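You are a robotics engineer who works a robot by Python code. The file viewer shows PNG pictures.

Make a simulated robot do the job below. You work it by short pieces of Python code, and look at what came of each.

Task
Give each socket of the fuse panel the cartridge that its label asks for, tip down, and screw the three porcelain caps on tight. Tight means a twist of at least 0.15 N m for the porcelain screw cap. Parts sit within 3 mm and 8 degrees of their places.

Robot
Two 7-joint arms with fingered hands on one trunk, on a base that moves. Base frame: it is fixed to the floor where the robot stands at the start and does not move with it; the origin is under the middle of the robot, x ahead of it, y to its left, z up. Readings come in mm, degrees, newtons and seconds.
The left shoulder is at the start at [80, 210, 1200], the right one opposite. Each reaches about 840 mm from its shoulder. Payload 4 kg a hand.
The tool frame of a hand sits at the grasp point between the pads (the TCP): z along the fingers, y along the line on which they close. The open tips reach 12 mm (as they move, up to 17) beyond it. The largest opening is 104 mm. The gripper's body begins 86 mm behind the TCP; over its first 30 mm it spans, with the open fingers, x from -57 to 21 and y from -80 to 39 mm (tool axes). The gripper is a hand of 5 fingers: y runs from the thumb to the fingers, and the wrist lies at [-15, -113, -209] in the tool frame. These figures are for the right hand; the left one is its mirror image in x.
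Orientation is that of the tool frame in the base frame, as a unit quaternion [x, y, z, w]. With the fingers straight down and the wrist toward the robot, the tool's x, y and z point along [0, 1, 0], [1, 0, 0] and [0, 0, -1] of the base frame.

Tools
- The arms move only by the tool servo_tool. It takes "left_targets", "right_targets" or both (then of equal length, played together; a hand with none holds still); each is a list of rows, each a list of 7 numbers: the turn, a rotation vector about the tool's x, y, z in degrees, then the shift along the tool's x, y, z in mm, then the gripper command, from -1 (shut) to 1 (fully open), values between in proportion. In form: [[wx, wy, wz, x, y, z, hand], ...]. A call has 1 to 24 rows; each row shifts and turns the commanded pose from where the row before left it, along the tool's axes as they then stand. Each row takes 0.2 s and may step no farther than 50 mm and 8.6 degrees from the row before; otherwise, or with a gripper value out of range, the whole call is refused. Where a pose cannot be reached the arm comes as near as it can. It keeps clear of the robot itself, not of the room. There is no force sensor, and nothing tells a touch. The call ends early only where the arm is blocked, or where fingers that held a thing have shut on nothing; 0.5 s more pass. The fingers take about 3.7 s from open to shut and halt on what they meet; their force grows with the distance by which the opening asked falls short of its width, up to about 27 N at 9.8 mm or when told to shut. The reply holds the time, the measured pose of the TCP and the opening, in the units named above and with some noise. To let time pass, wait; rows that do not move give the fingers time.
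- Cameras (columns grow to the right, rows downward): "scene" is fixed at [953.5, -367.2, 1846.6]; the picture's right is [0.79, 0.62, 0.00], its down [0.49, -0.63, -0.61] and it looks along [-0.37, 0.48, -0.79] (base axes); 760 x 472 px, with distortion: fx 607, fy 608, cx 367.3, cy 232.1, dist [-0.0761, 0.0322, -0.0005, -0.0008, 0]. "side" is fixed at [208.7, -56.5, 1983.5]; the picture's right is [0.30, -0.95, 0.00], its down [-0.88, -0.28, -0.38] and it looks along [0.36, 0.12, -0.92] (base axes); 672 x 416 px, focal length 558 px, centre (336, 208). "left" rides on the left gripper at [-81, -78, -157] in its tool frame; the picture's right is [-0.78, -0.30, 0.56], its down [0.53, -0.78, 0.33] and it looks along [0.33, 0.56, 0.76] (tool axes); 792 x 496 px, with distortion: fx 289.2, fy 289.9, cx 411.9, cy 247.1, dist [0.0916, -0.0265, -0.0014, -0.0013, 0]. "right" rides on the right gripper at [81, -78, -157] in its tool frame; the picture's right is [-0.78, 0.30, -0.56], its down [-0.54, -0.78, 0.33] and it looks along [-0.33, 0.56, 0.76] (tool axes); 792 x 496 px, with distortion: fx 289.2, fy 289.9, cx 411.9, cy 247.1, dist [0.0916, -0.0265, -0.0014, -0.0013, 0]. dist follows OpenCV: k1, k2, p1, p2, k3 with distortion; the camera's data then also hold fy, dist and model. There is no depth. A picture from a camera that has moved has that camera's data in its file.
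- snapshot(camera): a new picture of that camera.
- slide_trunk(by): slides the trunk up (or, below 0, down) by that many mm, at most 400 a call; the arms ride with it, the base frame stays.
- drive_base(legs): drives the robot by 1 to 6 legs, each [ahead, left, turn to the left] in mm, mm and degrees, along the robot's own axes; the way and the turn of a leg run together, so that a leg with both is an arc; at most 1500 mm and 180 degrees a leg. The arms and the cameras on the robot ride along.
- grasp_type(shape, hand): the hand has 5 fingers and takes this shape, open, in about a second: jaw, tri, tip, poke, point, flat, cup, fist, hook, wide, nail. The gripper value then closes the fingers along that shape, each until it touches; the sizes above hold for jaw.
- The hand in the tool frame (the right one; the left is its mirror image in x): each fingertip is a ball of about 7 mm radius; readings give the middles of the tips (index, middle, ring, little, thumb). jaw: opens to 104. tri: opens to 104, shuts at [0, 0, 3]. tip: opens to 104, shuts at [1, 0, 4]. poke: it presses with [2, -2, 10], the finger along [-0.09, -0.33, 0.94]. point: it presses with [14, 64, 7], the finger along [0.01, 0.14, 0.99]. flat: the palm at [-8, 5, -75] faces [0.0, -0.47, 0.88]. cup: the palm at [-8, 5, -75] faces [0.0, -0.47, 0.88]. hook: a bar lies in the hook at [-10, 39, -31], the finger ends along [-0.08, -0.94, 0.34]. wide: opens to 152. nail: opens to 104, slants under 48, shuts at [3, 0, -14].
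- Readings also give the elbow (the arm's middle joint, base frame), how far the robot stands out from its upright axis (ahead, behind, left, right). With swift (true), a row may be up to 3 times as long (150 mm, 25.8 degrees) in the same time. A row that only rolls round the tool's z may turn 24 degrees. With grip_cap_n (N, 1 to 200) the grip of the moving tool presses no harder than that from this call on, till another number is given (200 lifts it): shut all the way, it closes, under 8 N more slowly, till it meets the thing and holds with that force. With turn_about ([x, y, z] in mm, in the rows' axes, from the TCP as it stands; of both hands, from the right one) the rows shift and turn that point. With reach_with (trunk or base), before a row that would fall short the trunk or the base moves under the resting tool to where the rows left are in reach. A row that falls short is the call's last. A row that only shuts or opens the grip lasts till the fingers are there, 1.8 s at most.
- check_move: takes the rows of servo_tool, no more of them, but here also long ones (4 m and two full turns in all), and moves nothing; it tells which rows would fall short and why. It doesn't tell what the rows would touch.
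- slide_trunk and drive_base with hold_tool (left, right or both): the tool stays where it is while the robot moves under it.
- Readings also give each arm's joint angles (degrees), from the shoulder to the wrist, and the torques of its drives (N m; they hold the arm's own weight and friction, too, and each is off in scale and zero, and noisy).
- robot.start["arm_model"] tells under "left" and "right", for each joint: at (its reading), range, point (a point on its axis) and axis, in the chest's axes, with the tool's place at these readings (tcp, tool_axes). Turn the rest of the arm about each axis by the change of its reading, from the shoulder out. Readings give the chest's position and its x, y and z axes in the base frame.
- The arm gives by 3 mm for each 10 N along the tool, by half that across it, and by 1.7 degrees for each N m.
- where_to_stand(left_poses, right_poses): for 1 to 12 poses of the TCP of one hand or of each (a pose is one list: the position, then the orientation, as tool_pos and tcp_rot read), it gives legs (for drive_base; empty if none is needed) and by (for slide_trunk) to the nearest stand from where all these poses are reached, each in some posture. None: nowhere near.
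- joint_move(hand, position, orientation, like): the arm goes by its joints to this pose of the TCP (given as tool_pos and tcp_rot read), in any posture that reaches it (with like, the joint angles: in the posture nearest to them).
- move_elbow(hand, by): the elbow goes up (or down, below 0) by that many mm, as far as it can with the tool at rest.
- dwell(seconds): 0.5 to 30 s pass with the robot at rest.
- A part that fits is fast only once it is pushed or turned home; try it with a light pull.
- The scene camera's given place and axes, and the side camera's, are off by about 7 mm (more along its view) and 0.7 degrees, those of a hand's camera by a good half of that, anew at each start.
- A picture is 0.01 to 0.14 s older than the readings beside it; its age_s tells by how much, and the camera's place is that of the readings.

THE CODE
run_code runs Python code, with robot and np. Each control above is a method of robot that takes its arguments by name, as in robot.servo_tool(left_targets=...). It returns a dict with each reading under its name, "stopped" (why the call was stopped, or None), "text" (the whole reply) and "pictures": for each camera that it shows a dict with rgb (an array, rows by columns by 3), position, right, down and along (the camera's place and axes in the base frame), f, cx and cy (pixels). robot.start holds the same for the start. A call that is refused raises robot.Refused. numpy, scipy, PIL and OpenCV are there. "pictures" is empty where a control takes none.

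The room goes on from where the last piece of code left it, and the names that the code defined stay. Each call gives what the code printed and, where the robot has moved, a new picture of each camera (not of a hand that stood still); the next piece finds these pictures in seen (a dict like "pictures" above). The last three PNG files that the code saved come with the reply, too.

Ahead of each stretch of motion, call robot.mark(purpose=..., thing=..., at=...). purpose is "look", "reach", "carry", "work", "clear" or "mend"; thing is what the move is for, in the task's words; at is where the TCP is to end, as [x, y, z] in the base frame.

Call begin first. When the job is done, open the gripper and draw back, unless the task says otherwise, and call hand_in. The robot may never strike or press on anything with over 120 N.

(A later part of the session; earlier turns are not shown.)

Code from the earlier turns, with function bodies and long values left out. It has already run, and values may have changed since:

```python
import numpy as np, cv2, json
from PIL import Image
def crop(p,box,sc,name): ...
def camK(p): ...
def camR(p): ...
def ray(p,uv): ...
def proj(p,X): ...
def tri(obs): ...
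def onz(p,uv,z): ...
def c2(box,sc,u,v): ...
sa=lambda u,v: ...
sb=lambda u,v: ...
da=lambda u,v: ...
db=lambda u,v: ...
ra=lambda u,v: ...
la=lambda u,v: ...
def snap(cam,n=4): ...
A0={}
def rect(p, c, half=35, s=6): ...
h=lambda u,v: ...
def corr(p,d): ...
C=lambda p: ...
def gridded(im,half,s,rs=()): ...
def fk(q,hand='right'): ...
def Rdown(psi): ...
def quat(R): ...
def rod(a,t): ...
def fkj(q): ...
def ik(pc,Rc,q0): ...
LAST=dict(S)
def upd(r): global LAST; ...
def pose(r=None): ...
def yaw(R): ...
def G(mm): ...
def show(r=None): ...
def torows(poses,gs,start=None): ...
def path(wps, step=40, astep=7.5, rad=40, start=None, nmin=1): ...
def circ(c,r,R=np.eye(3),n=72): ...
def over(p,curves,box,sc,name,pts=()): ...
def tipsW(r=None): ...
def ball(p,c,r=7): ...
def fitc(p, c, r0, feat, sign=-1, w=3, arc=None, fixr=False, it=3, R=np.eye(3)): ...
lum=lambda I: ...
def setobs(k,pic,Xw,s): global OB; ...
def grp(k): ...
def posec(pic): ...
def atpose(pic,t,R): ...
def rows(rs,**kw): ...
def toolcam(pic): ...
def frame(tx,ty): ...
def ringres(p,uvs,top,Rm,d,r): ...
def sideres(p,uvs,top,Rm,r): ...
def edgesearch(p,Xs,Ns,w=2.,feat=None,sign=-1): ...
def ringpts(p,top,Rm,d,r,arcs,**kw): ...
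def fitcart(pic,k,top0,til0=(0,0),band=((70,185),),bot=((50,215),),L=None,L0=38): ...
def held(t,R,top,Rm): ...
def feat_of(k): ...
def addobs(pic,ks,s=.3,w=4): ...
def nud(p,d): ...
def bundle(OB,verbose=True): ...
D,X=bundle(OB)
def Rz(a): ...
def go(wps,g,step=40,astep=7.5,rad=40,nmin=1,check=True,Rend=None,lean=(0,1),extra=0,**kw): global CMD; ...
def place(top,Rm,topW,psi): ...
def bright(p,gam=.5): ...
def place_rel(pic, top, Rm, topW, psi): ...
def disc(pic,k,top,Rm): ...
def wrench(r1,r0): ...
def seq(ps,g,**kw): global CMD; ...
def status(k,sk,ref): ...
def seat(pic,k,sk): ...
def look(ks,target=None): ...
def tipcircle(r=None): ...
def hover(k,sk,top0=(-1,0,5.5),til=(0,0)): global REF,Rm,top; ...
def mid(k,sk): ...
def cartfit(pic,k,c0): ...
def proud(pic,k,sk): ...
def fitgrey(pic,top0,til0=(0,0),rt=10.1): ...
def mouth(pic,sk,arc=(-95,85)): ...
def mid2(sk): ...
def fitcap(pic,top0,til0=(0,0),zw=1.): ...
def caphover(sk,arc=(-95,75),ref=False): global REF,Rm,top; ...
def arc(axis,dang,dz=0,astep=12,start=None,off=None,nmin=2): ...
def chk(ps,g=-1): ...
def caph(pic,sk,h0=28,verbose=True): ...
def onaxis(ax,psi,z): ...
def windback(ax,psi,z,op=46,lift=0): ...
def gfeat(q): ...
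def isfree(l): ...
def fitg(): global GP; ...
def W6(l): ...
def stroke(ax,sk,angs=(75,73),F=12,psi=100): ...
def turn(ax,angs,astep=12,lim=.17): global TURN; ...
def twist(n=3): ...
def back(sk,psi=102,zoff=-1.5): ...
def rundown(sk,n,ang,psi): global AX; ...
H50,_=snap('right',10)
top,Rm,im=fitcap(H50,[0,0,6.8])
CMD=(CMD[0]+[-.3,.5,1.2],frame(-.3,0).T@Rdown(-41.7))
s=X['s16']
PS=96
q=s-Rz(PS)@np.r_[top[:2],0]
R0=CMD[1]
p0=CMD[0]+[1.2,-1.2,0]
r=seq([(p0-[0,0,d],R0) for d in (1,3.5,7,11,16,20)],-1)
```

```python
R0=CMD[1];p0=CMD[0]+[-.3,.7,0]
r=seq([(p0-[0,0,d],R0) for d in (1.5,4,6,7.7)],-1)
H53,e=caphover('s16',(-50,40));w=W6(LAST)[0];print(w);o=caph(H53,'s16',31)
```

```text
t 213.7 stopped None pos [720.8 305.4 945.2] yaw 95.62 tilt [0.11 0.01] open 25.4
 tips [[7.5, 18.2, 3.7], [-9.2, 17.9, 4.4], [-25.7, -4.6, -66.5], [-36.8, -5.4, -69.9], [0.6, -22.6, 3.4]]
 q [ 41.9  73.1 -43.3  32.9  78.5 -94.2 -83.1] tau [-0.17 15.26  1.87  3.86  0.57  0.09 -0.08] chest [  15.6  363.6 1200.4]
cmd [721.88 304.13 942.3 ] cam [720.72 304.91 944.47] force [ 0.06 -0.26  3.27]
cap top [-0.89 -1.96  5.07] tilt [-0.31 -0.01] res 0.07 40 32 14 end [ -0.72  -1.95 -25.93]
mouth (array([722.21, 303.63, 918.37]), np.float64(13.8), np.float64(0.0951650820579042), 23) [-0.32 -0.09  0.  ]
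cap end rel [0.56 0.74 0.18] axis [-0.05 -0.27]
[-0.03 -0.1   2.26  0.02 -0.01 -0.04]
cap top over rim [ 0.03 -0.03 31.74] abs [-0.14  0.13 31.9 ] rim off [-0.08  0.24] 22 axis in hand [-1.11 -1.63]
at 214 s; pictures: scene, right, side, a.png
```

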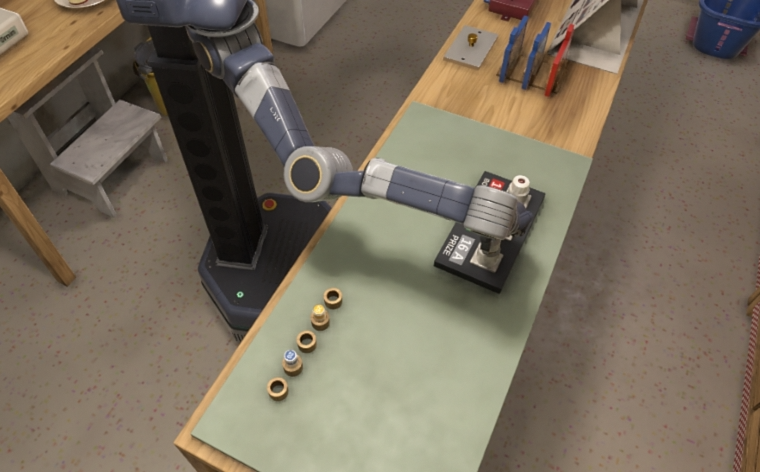

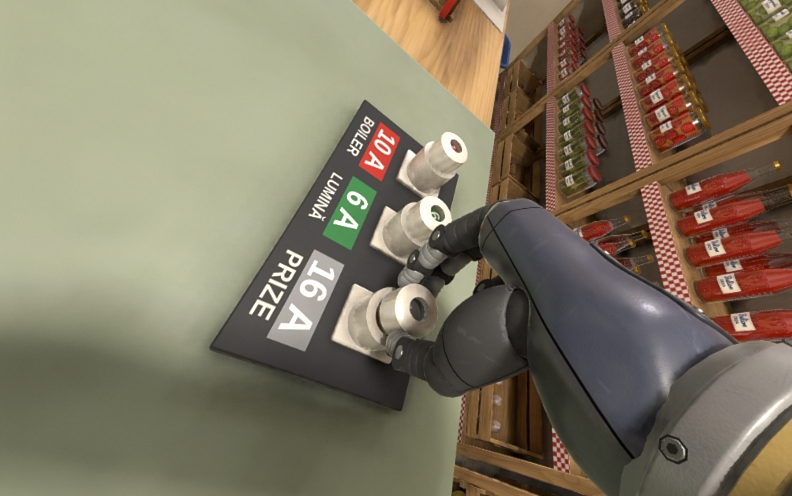

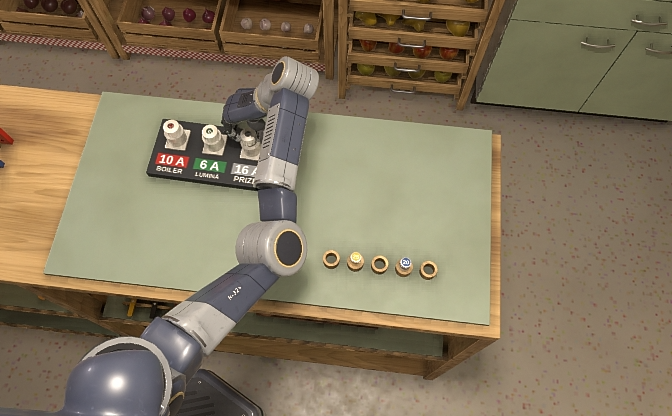

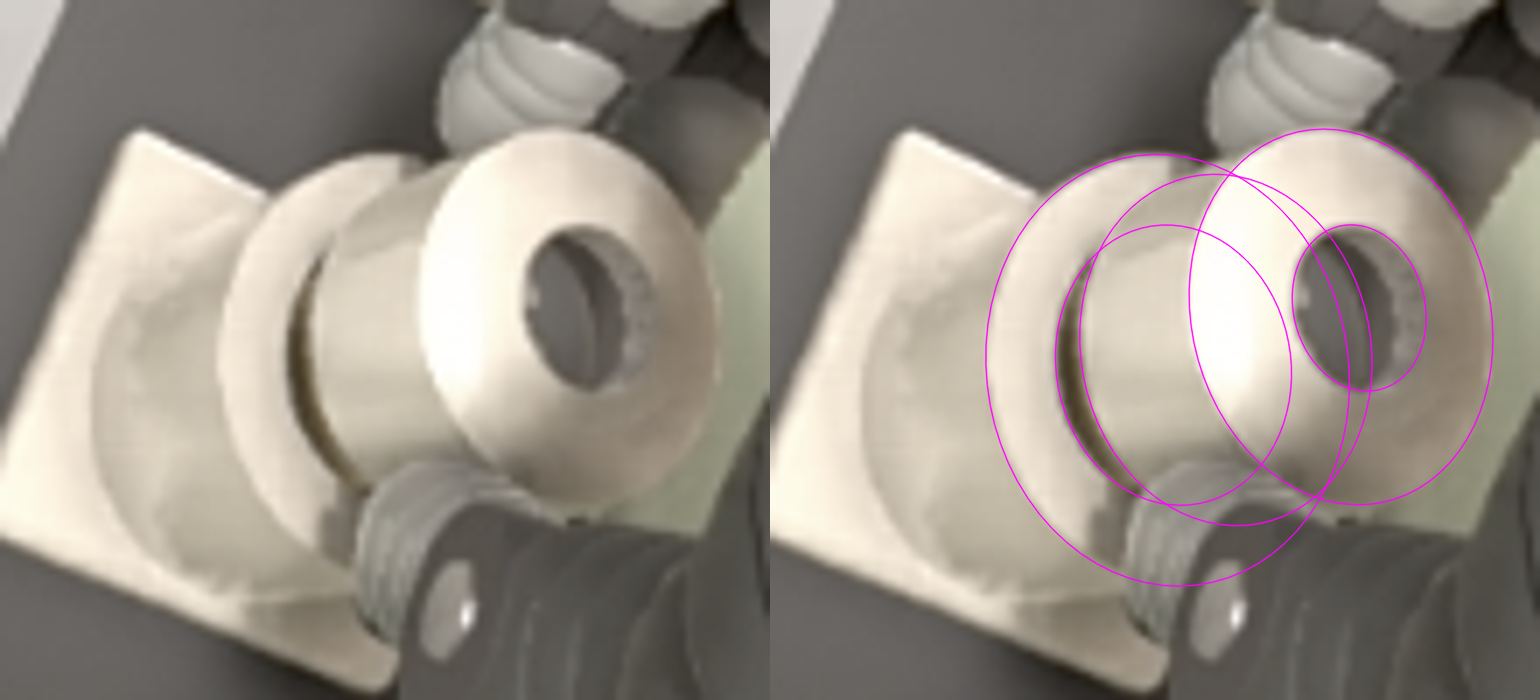

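```python
AX=np.array([723.2,303.3]);TURN=0
res=turn(AX,[163],astep=12,lim=.22)
if res is False:
    o=back('s16',96)
    if o is not None and abs(o[2]-30)<.8: rundown('s16',4,163,96)
```

```text
16 every row is in reach
t 217.4 stopped None pos [723.3 303.4 943.2] yaw -67.04 tilt [ 0.18 -0.31] open 25.8
 tips [[9.3, 17.7, 4.3], [-9.2, 19.4, 3.9], [-25.7, -4.6, -66.5], [-36.8, -5.4, -69.9], [0.6, -22.6, 3.4]]
 q [  24.6   63.9  -41.8   53.5   -0.5 -111.5   91.8] tau [-2.07 14.88  2.27  4.4  -0.17  1.13  0.13] chest [  14.7  363.1 1198.6]
TURN 163 wrench [-4.06 -4.02  2.35  0.01 -0.02  0.06]
14 every row is in reach
t 221.6 stopped None pos [723.2 304.3 940.5] yaw 95.73 tilt [0. 0.] open 46.7
 tips [[9.1, 29.9, 3.9], [-9.7, 29.9, 4.3], [-24.9, -6.6, -54.8], [-37.0, -8.6, -61.5], [0.5, -31.0, 3.1]]
 q [ 41.5  73.2 -42.5  31.9  77.8 -94.4 -83.9] tau [-0.59 16.69  3.1   4.23  0.89  0.02 -0.1 ] chest [  15.2  361.5 1200.9]
cap top over rim [ 0.06 -0.05 30.15] abs [ 0.71 -0.66 31.33] rim off [1.26 0.05] 22 axis in hand [ 0.69 -0.82]
expected 29.970000000000002
t 223.3 stopped None pos [722.3 304.5 941. ] yaw 95.62 tilt [0. 0.] open 27.0
 tips [[8.4, 20.1, 3.5], [-7.3, 18.2, 3.9], [-24.3, -7.0, -60.5], [-36.2, -7.0, -66.1], [0.2, -22.2, 2.9]]
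 q [ 41.5  73.  -42.5  32.1  77.7 -94.3 -83.7] tau [-0.34 16.28  2.29  4.6   0.95 -0.14  0.05] chest [  15.6  361.8 1200.9]
15 every row is in reach
t 226.7 stopped None pos [722.2 302.9 939.2] yaw -67.16 tilt [ 0.38 -0.16] open 25.5
 tips [[8.4, 20.1, 3.5], [-9.5, 19.1, 3.8], [-25.4, -5.4, -64.4], [-36.9, -6.4, -70.3], [-0.9, -21.7, 2.2]]
 q [  25.3   63.5  -43.    54.5    0.4 -111.7   92.7] tau [-1.91 17.01  1.99  5.11 -0.54  0.82  0.09] chest [  15.9  363.2 1199.4]
TURN 326 wrench [-2.56 -3.63 -1.8   0.02 -0.01  0.03]
AX [723.04 302.82] [ 1.19 -0.33 -0.48  0.03 -0.    0.03]
14 every row is in reach
t 231.3 stopped None pos [724.7 303.6 939. ] yaw 95.62 tilt [-0.12  0.11] open 45.9
 tips [[9.2, 30.5, 4.0], [-8.9, 29.8, 3.6], [-24.8, -7.5, -56.7], [-36.8, -8.5, -61.7], [-0.1, -30.6, 3.6]]
 q [ 41.9  73.4 -44.7  31.4  80.  -93.6 -84.2] tau [-0.36 16.63  2.95  4.27  0.86  0.08 -0.02] chest [  15.5  362.8 1201.6]
cap top over rim [-0.    0.   28.32] abs [ 0.18 -0.16 28.37] rim off [ 0.21 -0.14] 22 axis in hand [ 0.92 -0.13]
expected 28.340000000000003
t 233.0 stopped None pos [724.4 303.9 938.8] yaw 95.62 tilt [-0.12  0.11] open 27.3
 tips [[8.9, 20.8, 4.3], [-9.0, 20.2, 3.0], [-25.2, -8.2, -61.3], [-35.5, -8.2, -66.6], [-0.2, -22.6, 2.8]]
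 q [ 42.1  73.3 -44.7  31.7  79.9 -93.5 -84. ] tau [ 0.4  16.08  2.38  4.12  0.63 -0.27 -0.06] chest [  15.7  363.  1201.6]
15 every row is in reach
t 236.4 stopped None pos [722.  302.8 936.7] yaw -67.27 tilt [ 0.45 -0.49] open 25.4
 tips [[8.7, 19.2, 4.1], [-9.4, 18.8, 3.0], [-24.7, -4.4, -64.4], [-36.8, -6.2, -71.5], [-0.4, -22.6, 3.0]]
 q [  26.3   63.8  -45.5   54.8    2.5 -111.5   94. ] tau [ 0.29 17.68  2.6   4.85 -1.45  0.46  0.12] chest [  15.5  362.5 1199. ]
TURN 489 wrench [-2.86  0.18 -3.69  0.   -0.01  0.04]
AX [722.82 302.99] [ 1.1   1.2  -0.14  0.01 -0.01 -0.08]
14 every row is in reach
t 240.5 stopped None pos [722.4 303.1 937.2] yaw 95.73 tilt [-0.13  0.22] open 45.6
 tips [[8.2, 30.8, 3.6], [-8.4, 29.8, 4.6], [-25.3, -6.8, -56.1], [-36.8, -8.5, -62.1], [-0.5, -31.1, 2.6]]
 q [ 42.2  73.3 -45.2  32.   80.3 -93.6 -83.9] tau [ 0.49 16.14  2.09  4.64  0.77  0.03 -0.02] chest [  16.6  361.9 1198.6]
cap top over rim [-0.06  0.05 26.84] abs [-0.93  0.85 25.77] rim off [-1.42  0.2 ] 22 axis in hand [ 0.78 -0.7 ]
expected 26.71
t 242.0 stopped None pos [722.6 304.6 938. ] yaw 95.62 tilt [-0.23 -0.01] open 26.4
 tips [[9.4, 19.8, 3.8], [-9.6, 18.5, 4.7], [-24.8, -7.0, -60.5], [-36.3, -8.2, -66.5], [0.5, -20.6, 3.0]]
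 q [ 42.2  73.3 -45.2  32.1  80.3 -93.5 -83.7] tau [ 0.79 17.    2.57  3.8   0.57  0.04 -0.07] chest [  16.6  362.1 1198.6]
15 every row is in reach
t 245.5 stopped None pos [722.6 303.4 936.3] yaw -67.40 tilt [0.11 0.02] open 26.2
 tips [[9.4, 19.8, 3.8], [-9.6, 18.5, 4.7], [-24.6, -4.6, -65.0], [-37.3, -4.8, -70.2], [0.5, -20.6, 3.0]]
 q [  26.1   64.1  -45.4   54.2    3.  -111.4   94. ] tau [-0.71 14.43  2.04  4.2  -0.14 -0.13 -0.11] chest [  16.7  362.  1198.4]
TURN 652 wrench [ 0.99 -1.55  1.08 -0.02 -0.02 -0.03]
AX [722.91 303.01] [-0.26  1.7  -0.81  0.   -0.01 -0.03]
14 every row is in reach
t 249.6 stopped None pos [722. 303. 937.] yaw 95.73 tilt [ 0.35 -0.1 ] open 46.1
 tips [[8.3, 30.0, 3.4], [-9.0, 29.9, 4.2], [-25.2, -7.1, -55.8], [-36.3, -8.3, -62.1], [-0.3, -31.4, 3.0]]
 q [ 42.8  73.3 -47.2  32.7  82.  -92.7 -83.7] tau [ 0.47 16.42  2.43  4.27  0.78  0.13  0.  ] chest [  16.6  361.9 1198.8]
cap top over rim [-0.14  0.13 25.14] abs [-0.01  0.01 24.4 ] rim off [-0.26 -0.53] 22 axis in hand [ 0.59 -0.64]
expected 25.080000000000002
t 251.1 stopped None pos [721.9 303.4 936.7] yaw 95.62 tilt [ 0.24 -0.22] open 26.2
 tips [[8.9, 19.4, 3.6], [-7.4, 19.4, 4.5], [-24.6, -6.9, -60.0], [-35.7, -7.9, -65.9], [0.3, -22.1, 3.3]]
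 q [ 42.9  73.3 -47.2  32.8  81.9 -92.6 -83.5] tau [ 1.11 15.71  2.79  4.58  0.41  0.05 -0.08] chest [  16.6  362.2 1198.8]
15 every row is in reach
t 254.5 stopped None pos [721.4 302.3 935.6] yaw -67.99 tilt [ 0.4  -0.27] open 26.2
 tips [[8.9, 19.4, 3.6], [-9.4, 18.8, 3.1], [-24.4, -3.5, -65.8], [-37.4, -5.9, -70.1], [0.3, -22.1, 3.3]]
 q [  26.7   64.3  -47.3   54.5    4.4 -111.5   95.5] tau [-0.93 14.67  2.17  4.55 -0.34 -0.88 -0.18] chest [  16.8  363.1 1200.3]
TURN 815 wrench [ 4.15 -0.86 -1.74  0.01 -0.   -0.  ]
AX [723.39 303.12] [-0.17  1.76 -0.15  0.02  0.01 -0.03]
14 every row is in reach
t 258.5 stopped None pos [722.4 304.  936.6] yaw 95.39 tilt [-0.12  0.11] open 46.0
 tips [[8.6, 29.8, 4.2], [-9.4, 29.8, 4.3], [-25.1, -7.5, -56.6], [-36.0, -7.5, -61.7], [-0.6, -31.2, 3.2]]
 q [ 42.9  73.6 -48.5  32.   83.3 -92.2 -83.9] tau [ 0.11 16.33  2.73  4.15  0.79 -0.01 -0.06] chest [  15.9  363.  1199.4]
cap top over rim [-0.02  0.02 23.59] abs [-0.37  0.33 23.54] rim off [-0.37  0.29] 22 axis in hand [ 1.1  -0.71]
expected 23.450000000000003
at 258 s; pictures: scene, right, side, a.png
```

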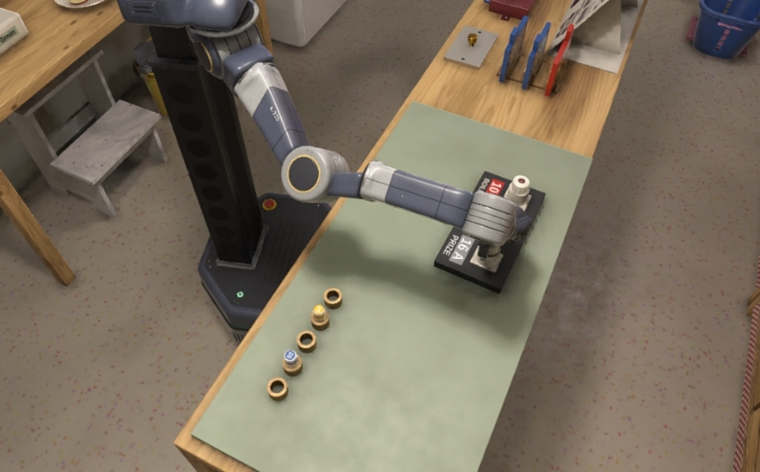

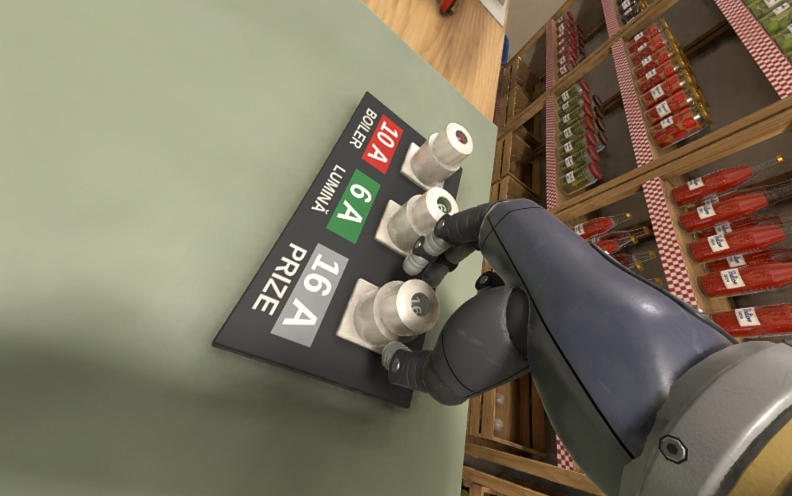

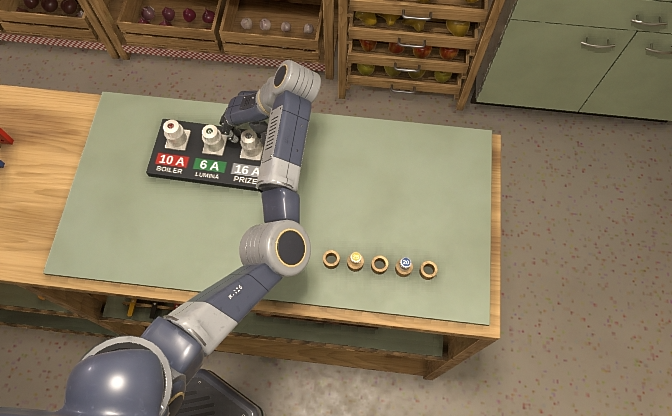

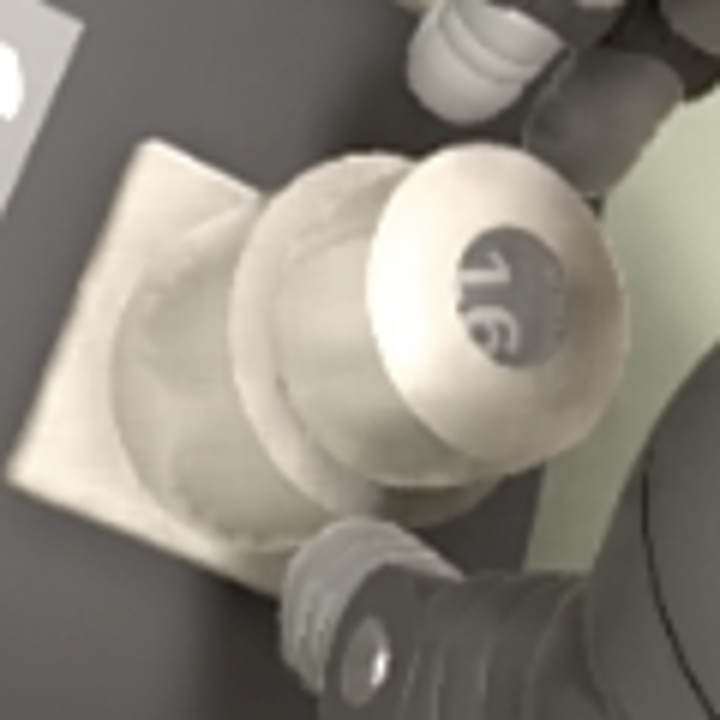

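```python
robot.mark(purpose='work',thing='porcelain cap',at=CMD[0].tolist())
r=seq([CMD],-1,grip_cap_n=14)
res=turn(AX,[122,27],lim=.33);print(res)
m=twist(3)
H54,_=snap('right',8);_=over(bright(H54,.7),[],(335,255,455,375),6,'a.png')
```

```text
t 260.2 stopped None pos [722.5 304.3 936.5] yaw 95.16 tilt [-0.01  0.11] open 25.1
 tips [[9.5, 19.6, 3.0], [-9.1, 20.3, 3.6], [-23.9, -7.5, -59.5], [-36.4, -6.7, -66.1], [0.5, -21.5, 3.5]]
 q [ 43.   73.5 -48.5  32.1  83.2 -92.1 -83.6] tau [-0.08 15.9   2.52  3.97  0.49 -0.16 -0.03] chest [  15.8  363.  1199.4]
12 every row is in reach
t 263.1 stopped None pos [721.9 304.1 933.9] yaw -26.40 tilt [ 0.59 -0.31] open 25.1
 tips [[9.3, 18.5, 4.5], [-9.1, 20.3, 3.6], [-24.8, -5.5, -65.3], [-37.0, -4.4, -70.1], [-2.5, -21.0, 2.3]]
 q [ 43.2  58.  -56.2  76.3  13.3 -93.9  63.2] tau [ 1.1  13.07  3.82  3.36 -1.08 -0.41  0.08] chest [  16.5  363.1 1199. ]
TURN 937 wrench [ 1.39  2.27 -0.17  0.02 -0.01  0.29]
4 every row is in reach
t 264.4 stopped None pos [719.9 302.2 933.5] yaw -52.70 tilt [ 0.18 -0.18] open 25.6
 tips [[9.4, 18.1, 4.1], [-8.4, 18.6, 3.6], [-24.8, -5.5, -65.3], [-37.0, -4.4, -70.1], [-2.5, -21.0, 2.3]]
 q [  33.2   61.9  -52.6   64.1    8.1 -106.2   84.8] tau [ 0.43 15.69  2.97  4.26 -1.02  0.28  0.22] chest [  15.4  363.  1199. ]
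TURN 964 wrench [-1.58 -0.4  -1.41 -0.01 -0.01  0.22]
False
Mz [0.22 0.33 0.38 0.34] mean [-2.26 -1.21 -1.19 -0.01 -0.01  0.32] tips [[9.1, 20.0, 4.3], [-8.4, 18.6, 3.6], [-2.5, -21.0, 2.3]]
at 266 s; pictures: scene, right, side, a.png
```

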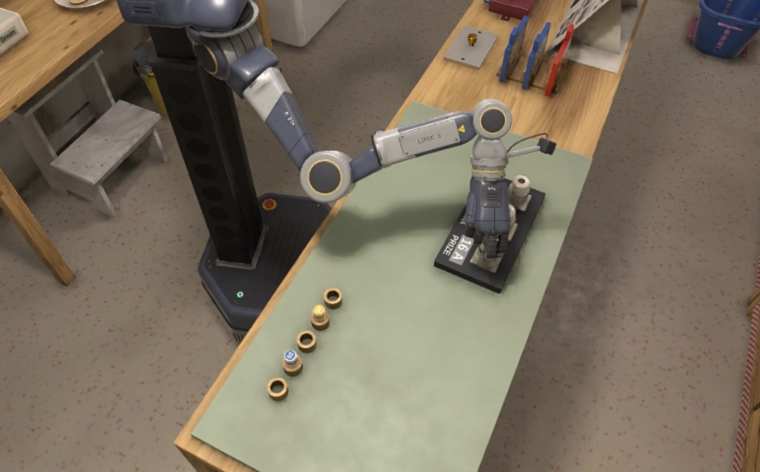

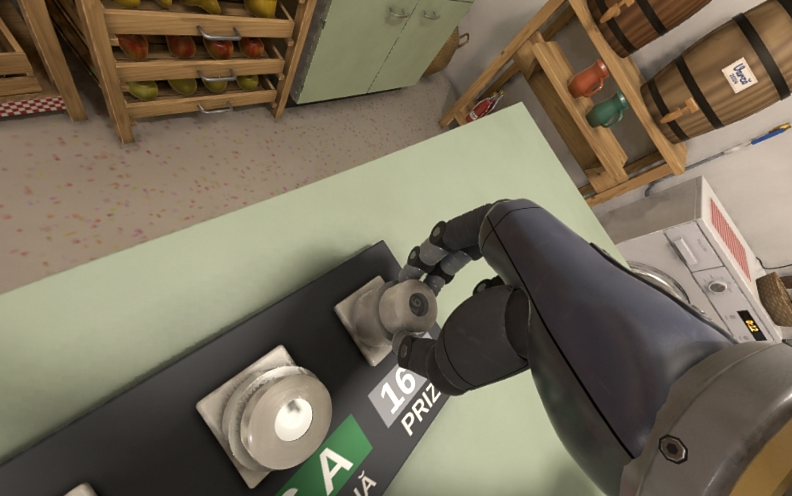

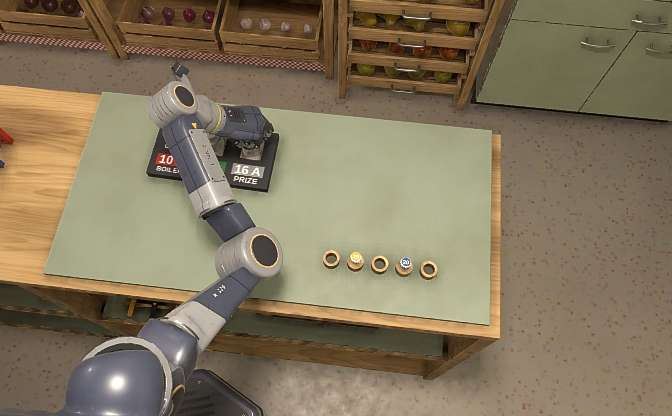

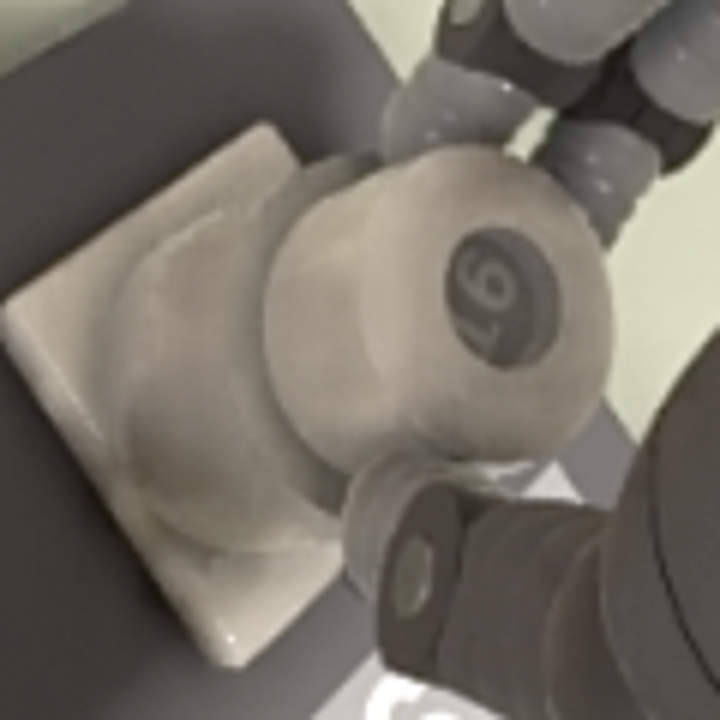

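```python
p0=CMD[0]
robot.mark(purpose='clear',thing='porcelain cap',at=[590,230,1090])
r=seq([CMD],G(50))
r=go([[p0[0],p0[1],1010,-48],[590,230,1090,15]],lambda i,p:G(50) if p[2]<975 else 1.,step=40,rad=35,extra=2)
Fh,_=snap('right',8);Fs,_=snap('scene',8);Fd,_=snap('side',8)
for k in ('s10','s6','s16'): caph(Fh,k,22.5)
crop(Fs,(420,150,580,300),5,'a.png')
u,v=proj(C(Fh),X['s6'])[0].astype(int);crop(Fh,(u-130,max(v-90,0),u+110,max(v-90,0)+220),5,'b.png')
d=np.abs(Fs['rgb'].astype(int)-A0['scene']['rgb']).max(2);Image.fromarray(np.clip(d*4,0,255).astype(np.uint8)).resize((1140,708)).save('c.png')
```

```text
t 267.4 stopped None pos [722.5 303.5 933.3] yaw -53.42 tilt [ 0.07 -0.22] open 49.8
 tips [[9.9, 31.2, 4.0], [-9.6, 31.7, 3.4], [-24.9, -7.4, -57.6], [-36.0, -9.0, -63.4], [0.8, -33.6, 2.2]]
 q [  32.7   62.2  -52.4   63.3    8.  -106.5   85.5] tau [-0.11 14.03  2.55  3.92 -0.75  0.09 -0.05] chest [  15.8  363.3 1199. ]
15 check: every row is in reach
t 270.5 stopped None pos [ 588.   230.7 1092.4] yaw 14.54 tilt [ 0.09 -0.07] open 102.9
 tips [[8.9, 57.2, 3.3], [-8.4, 59.5, 4.0], [-25.7, -7.4, -55.9], [-36.7, -9.6, -62.2], [0.9, -59.2, 1.7]]
 q [  74.2   71.3  -48.8  109.3   59.5 -102.4   27.4] tau [-0.48 10.78  3.82  0.64 -0.4   0.57 -0.04] chest [  15.2  362.5 1199.1]
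cap top over rim [-0.12  0.13 22.61] abs [ 0.49 -0.55 22.9 ] rim off [ 0.8  -0.52] 22 axis in hand [164.51 205.35]
cap top over rim [-0.03  0.06 22.42] abs [ 0.16 -0.37 22.84] rim off [ 0.49 -0.3 ] 22 axis in hand [156.49 120.8 ]
cap top over rim [-0.    0.09 22.5 ] abs [-0.    0.09 22.25] rim off [-0.19 -0.02] 22 axis in hand [148.28  36.23]
at 271 s; pictures: scene, right, side, a.png, b.png, c.png
```

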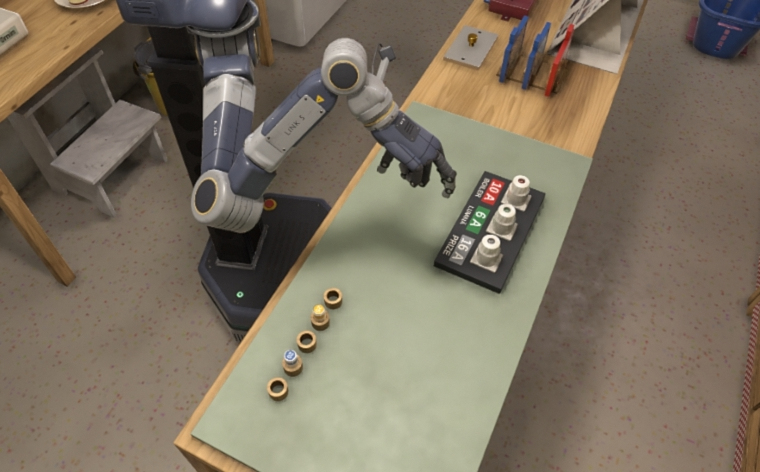

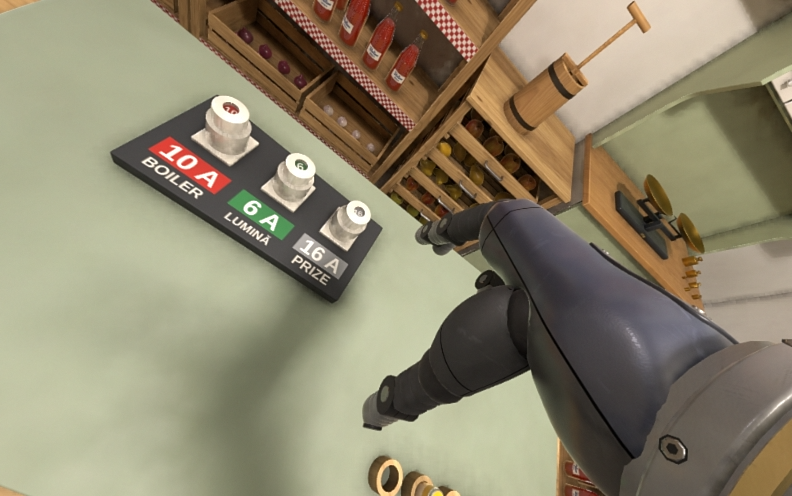

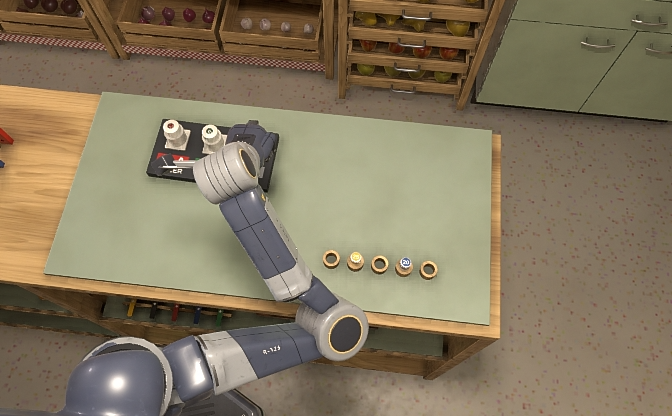

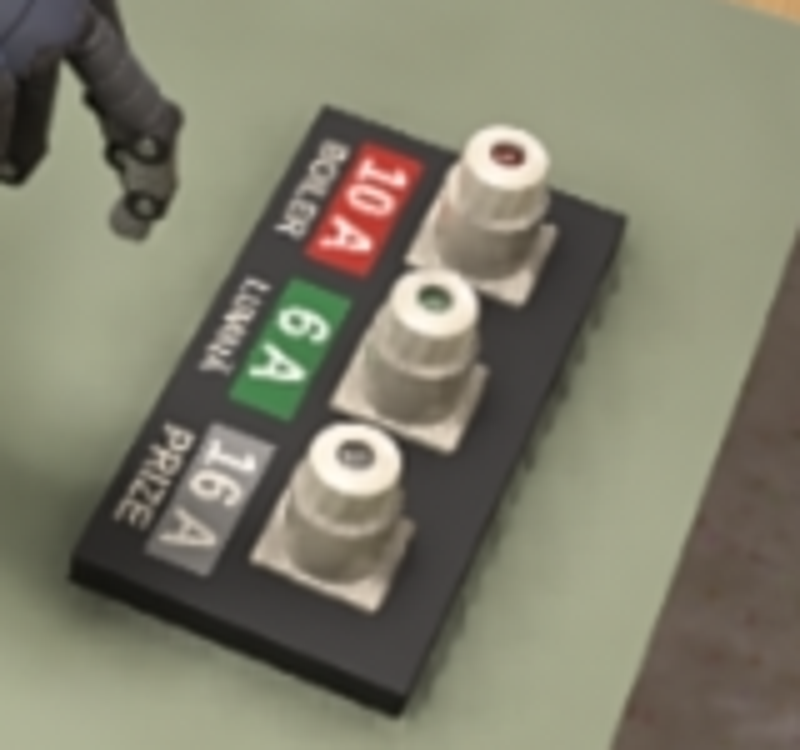

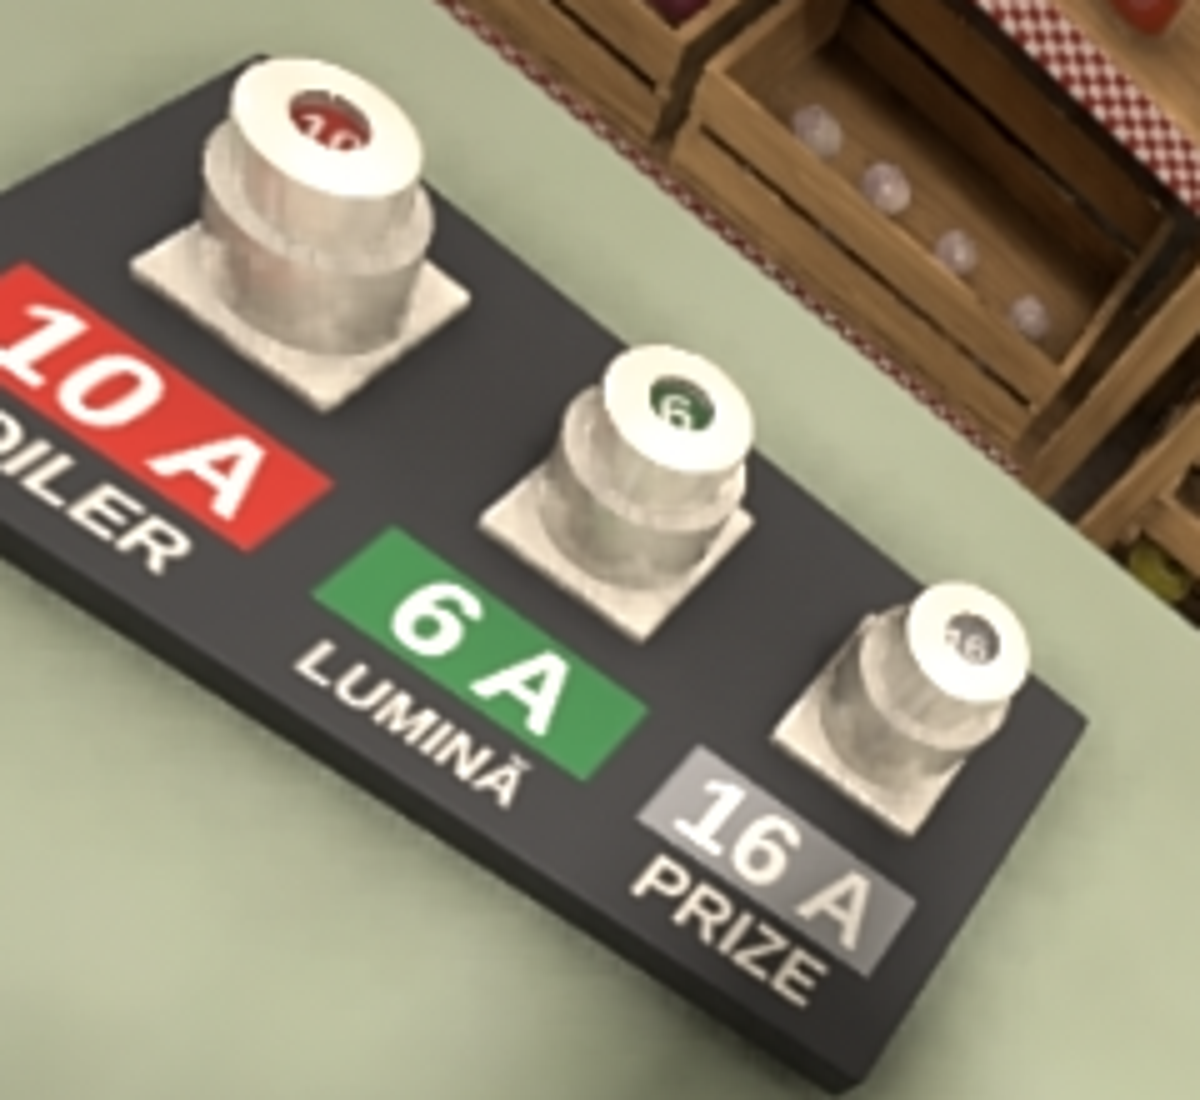

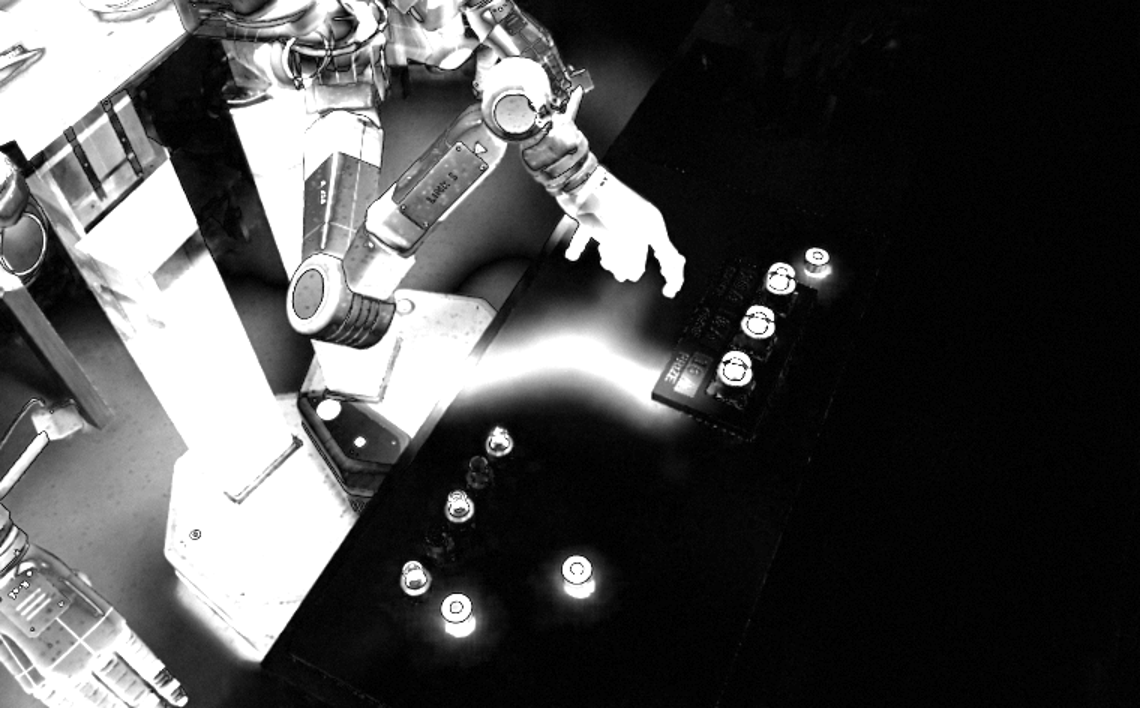

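Request:
hand_in()

```text
Handed in.
```

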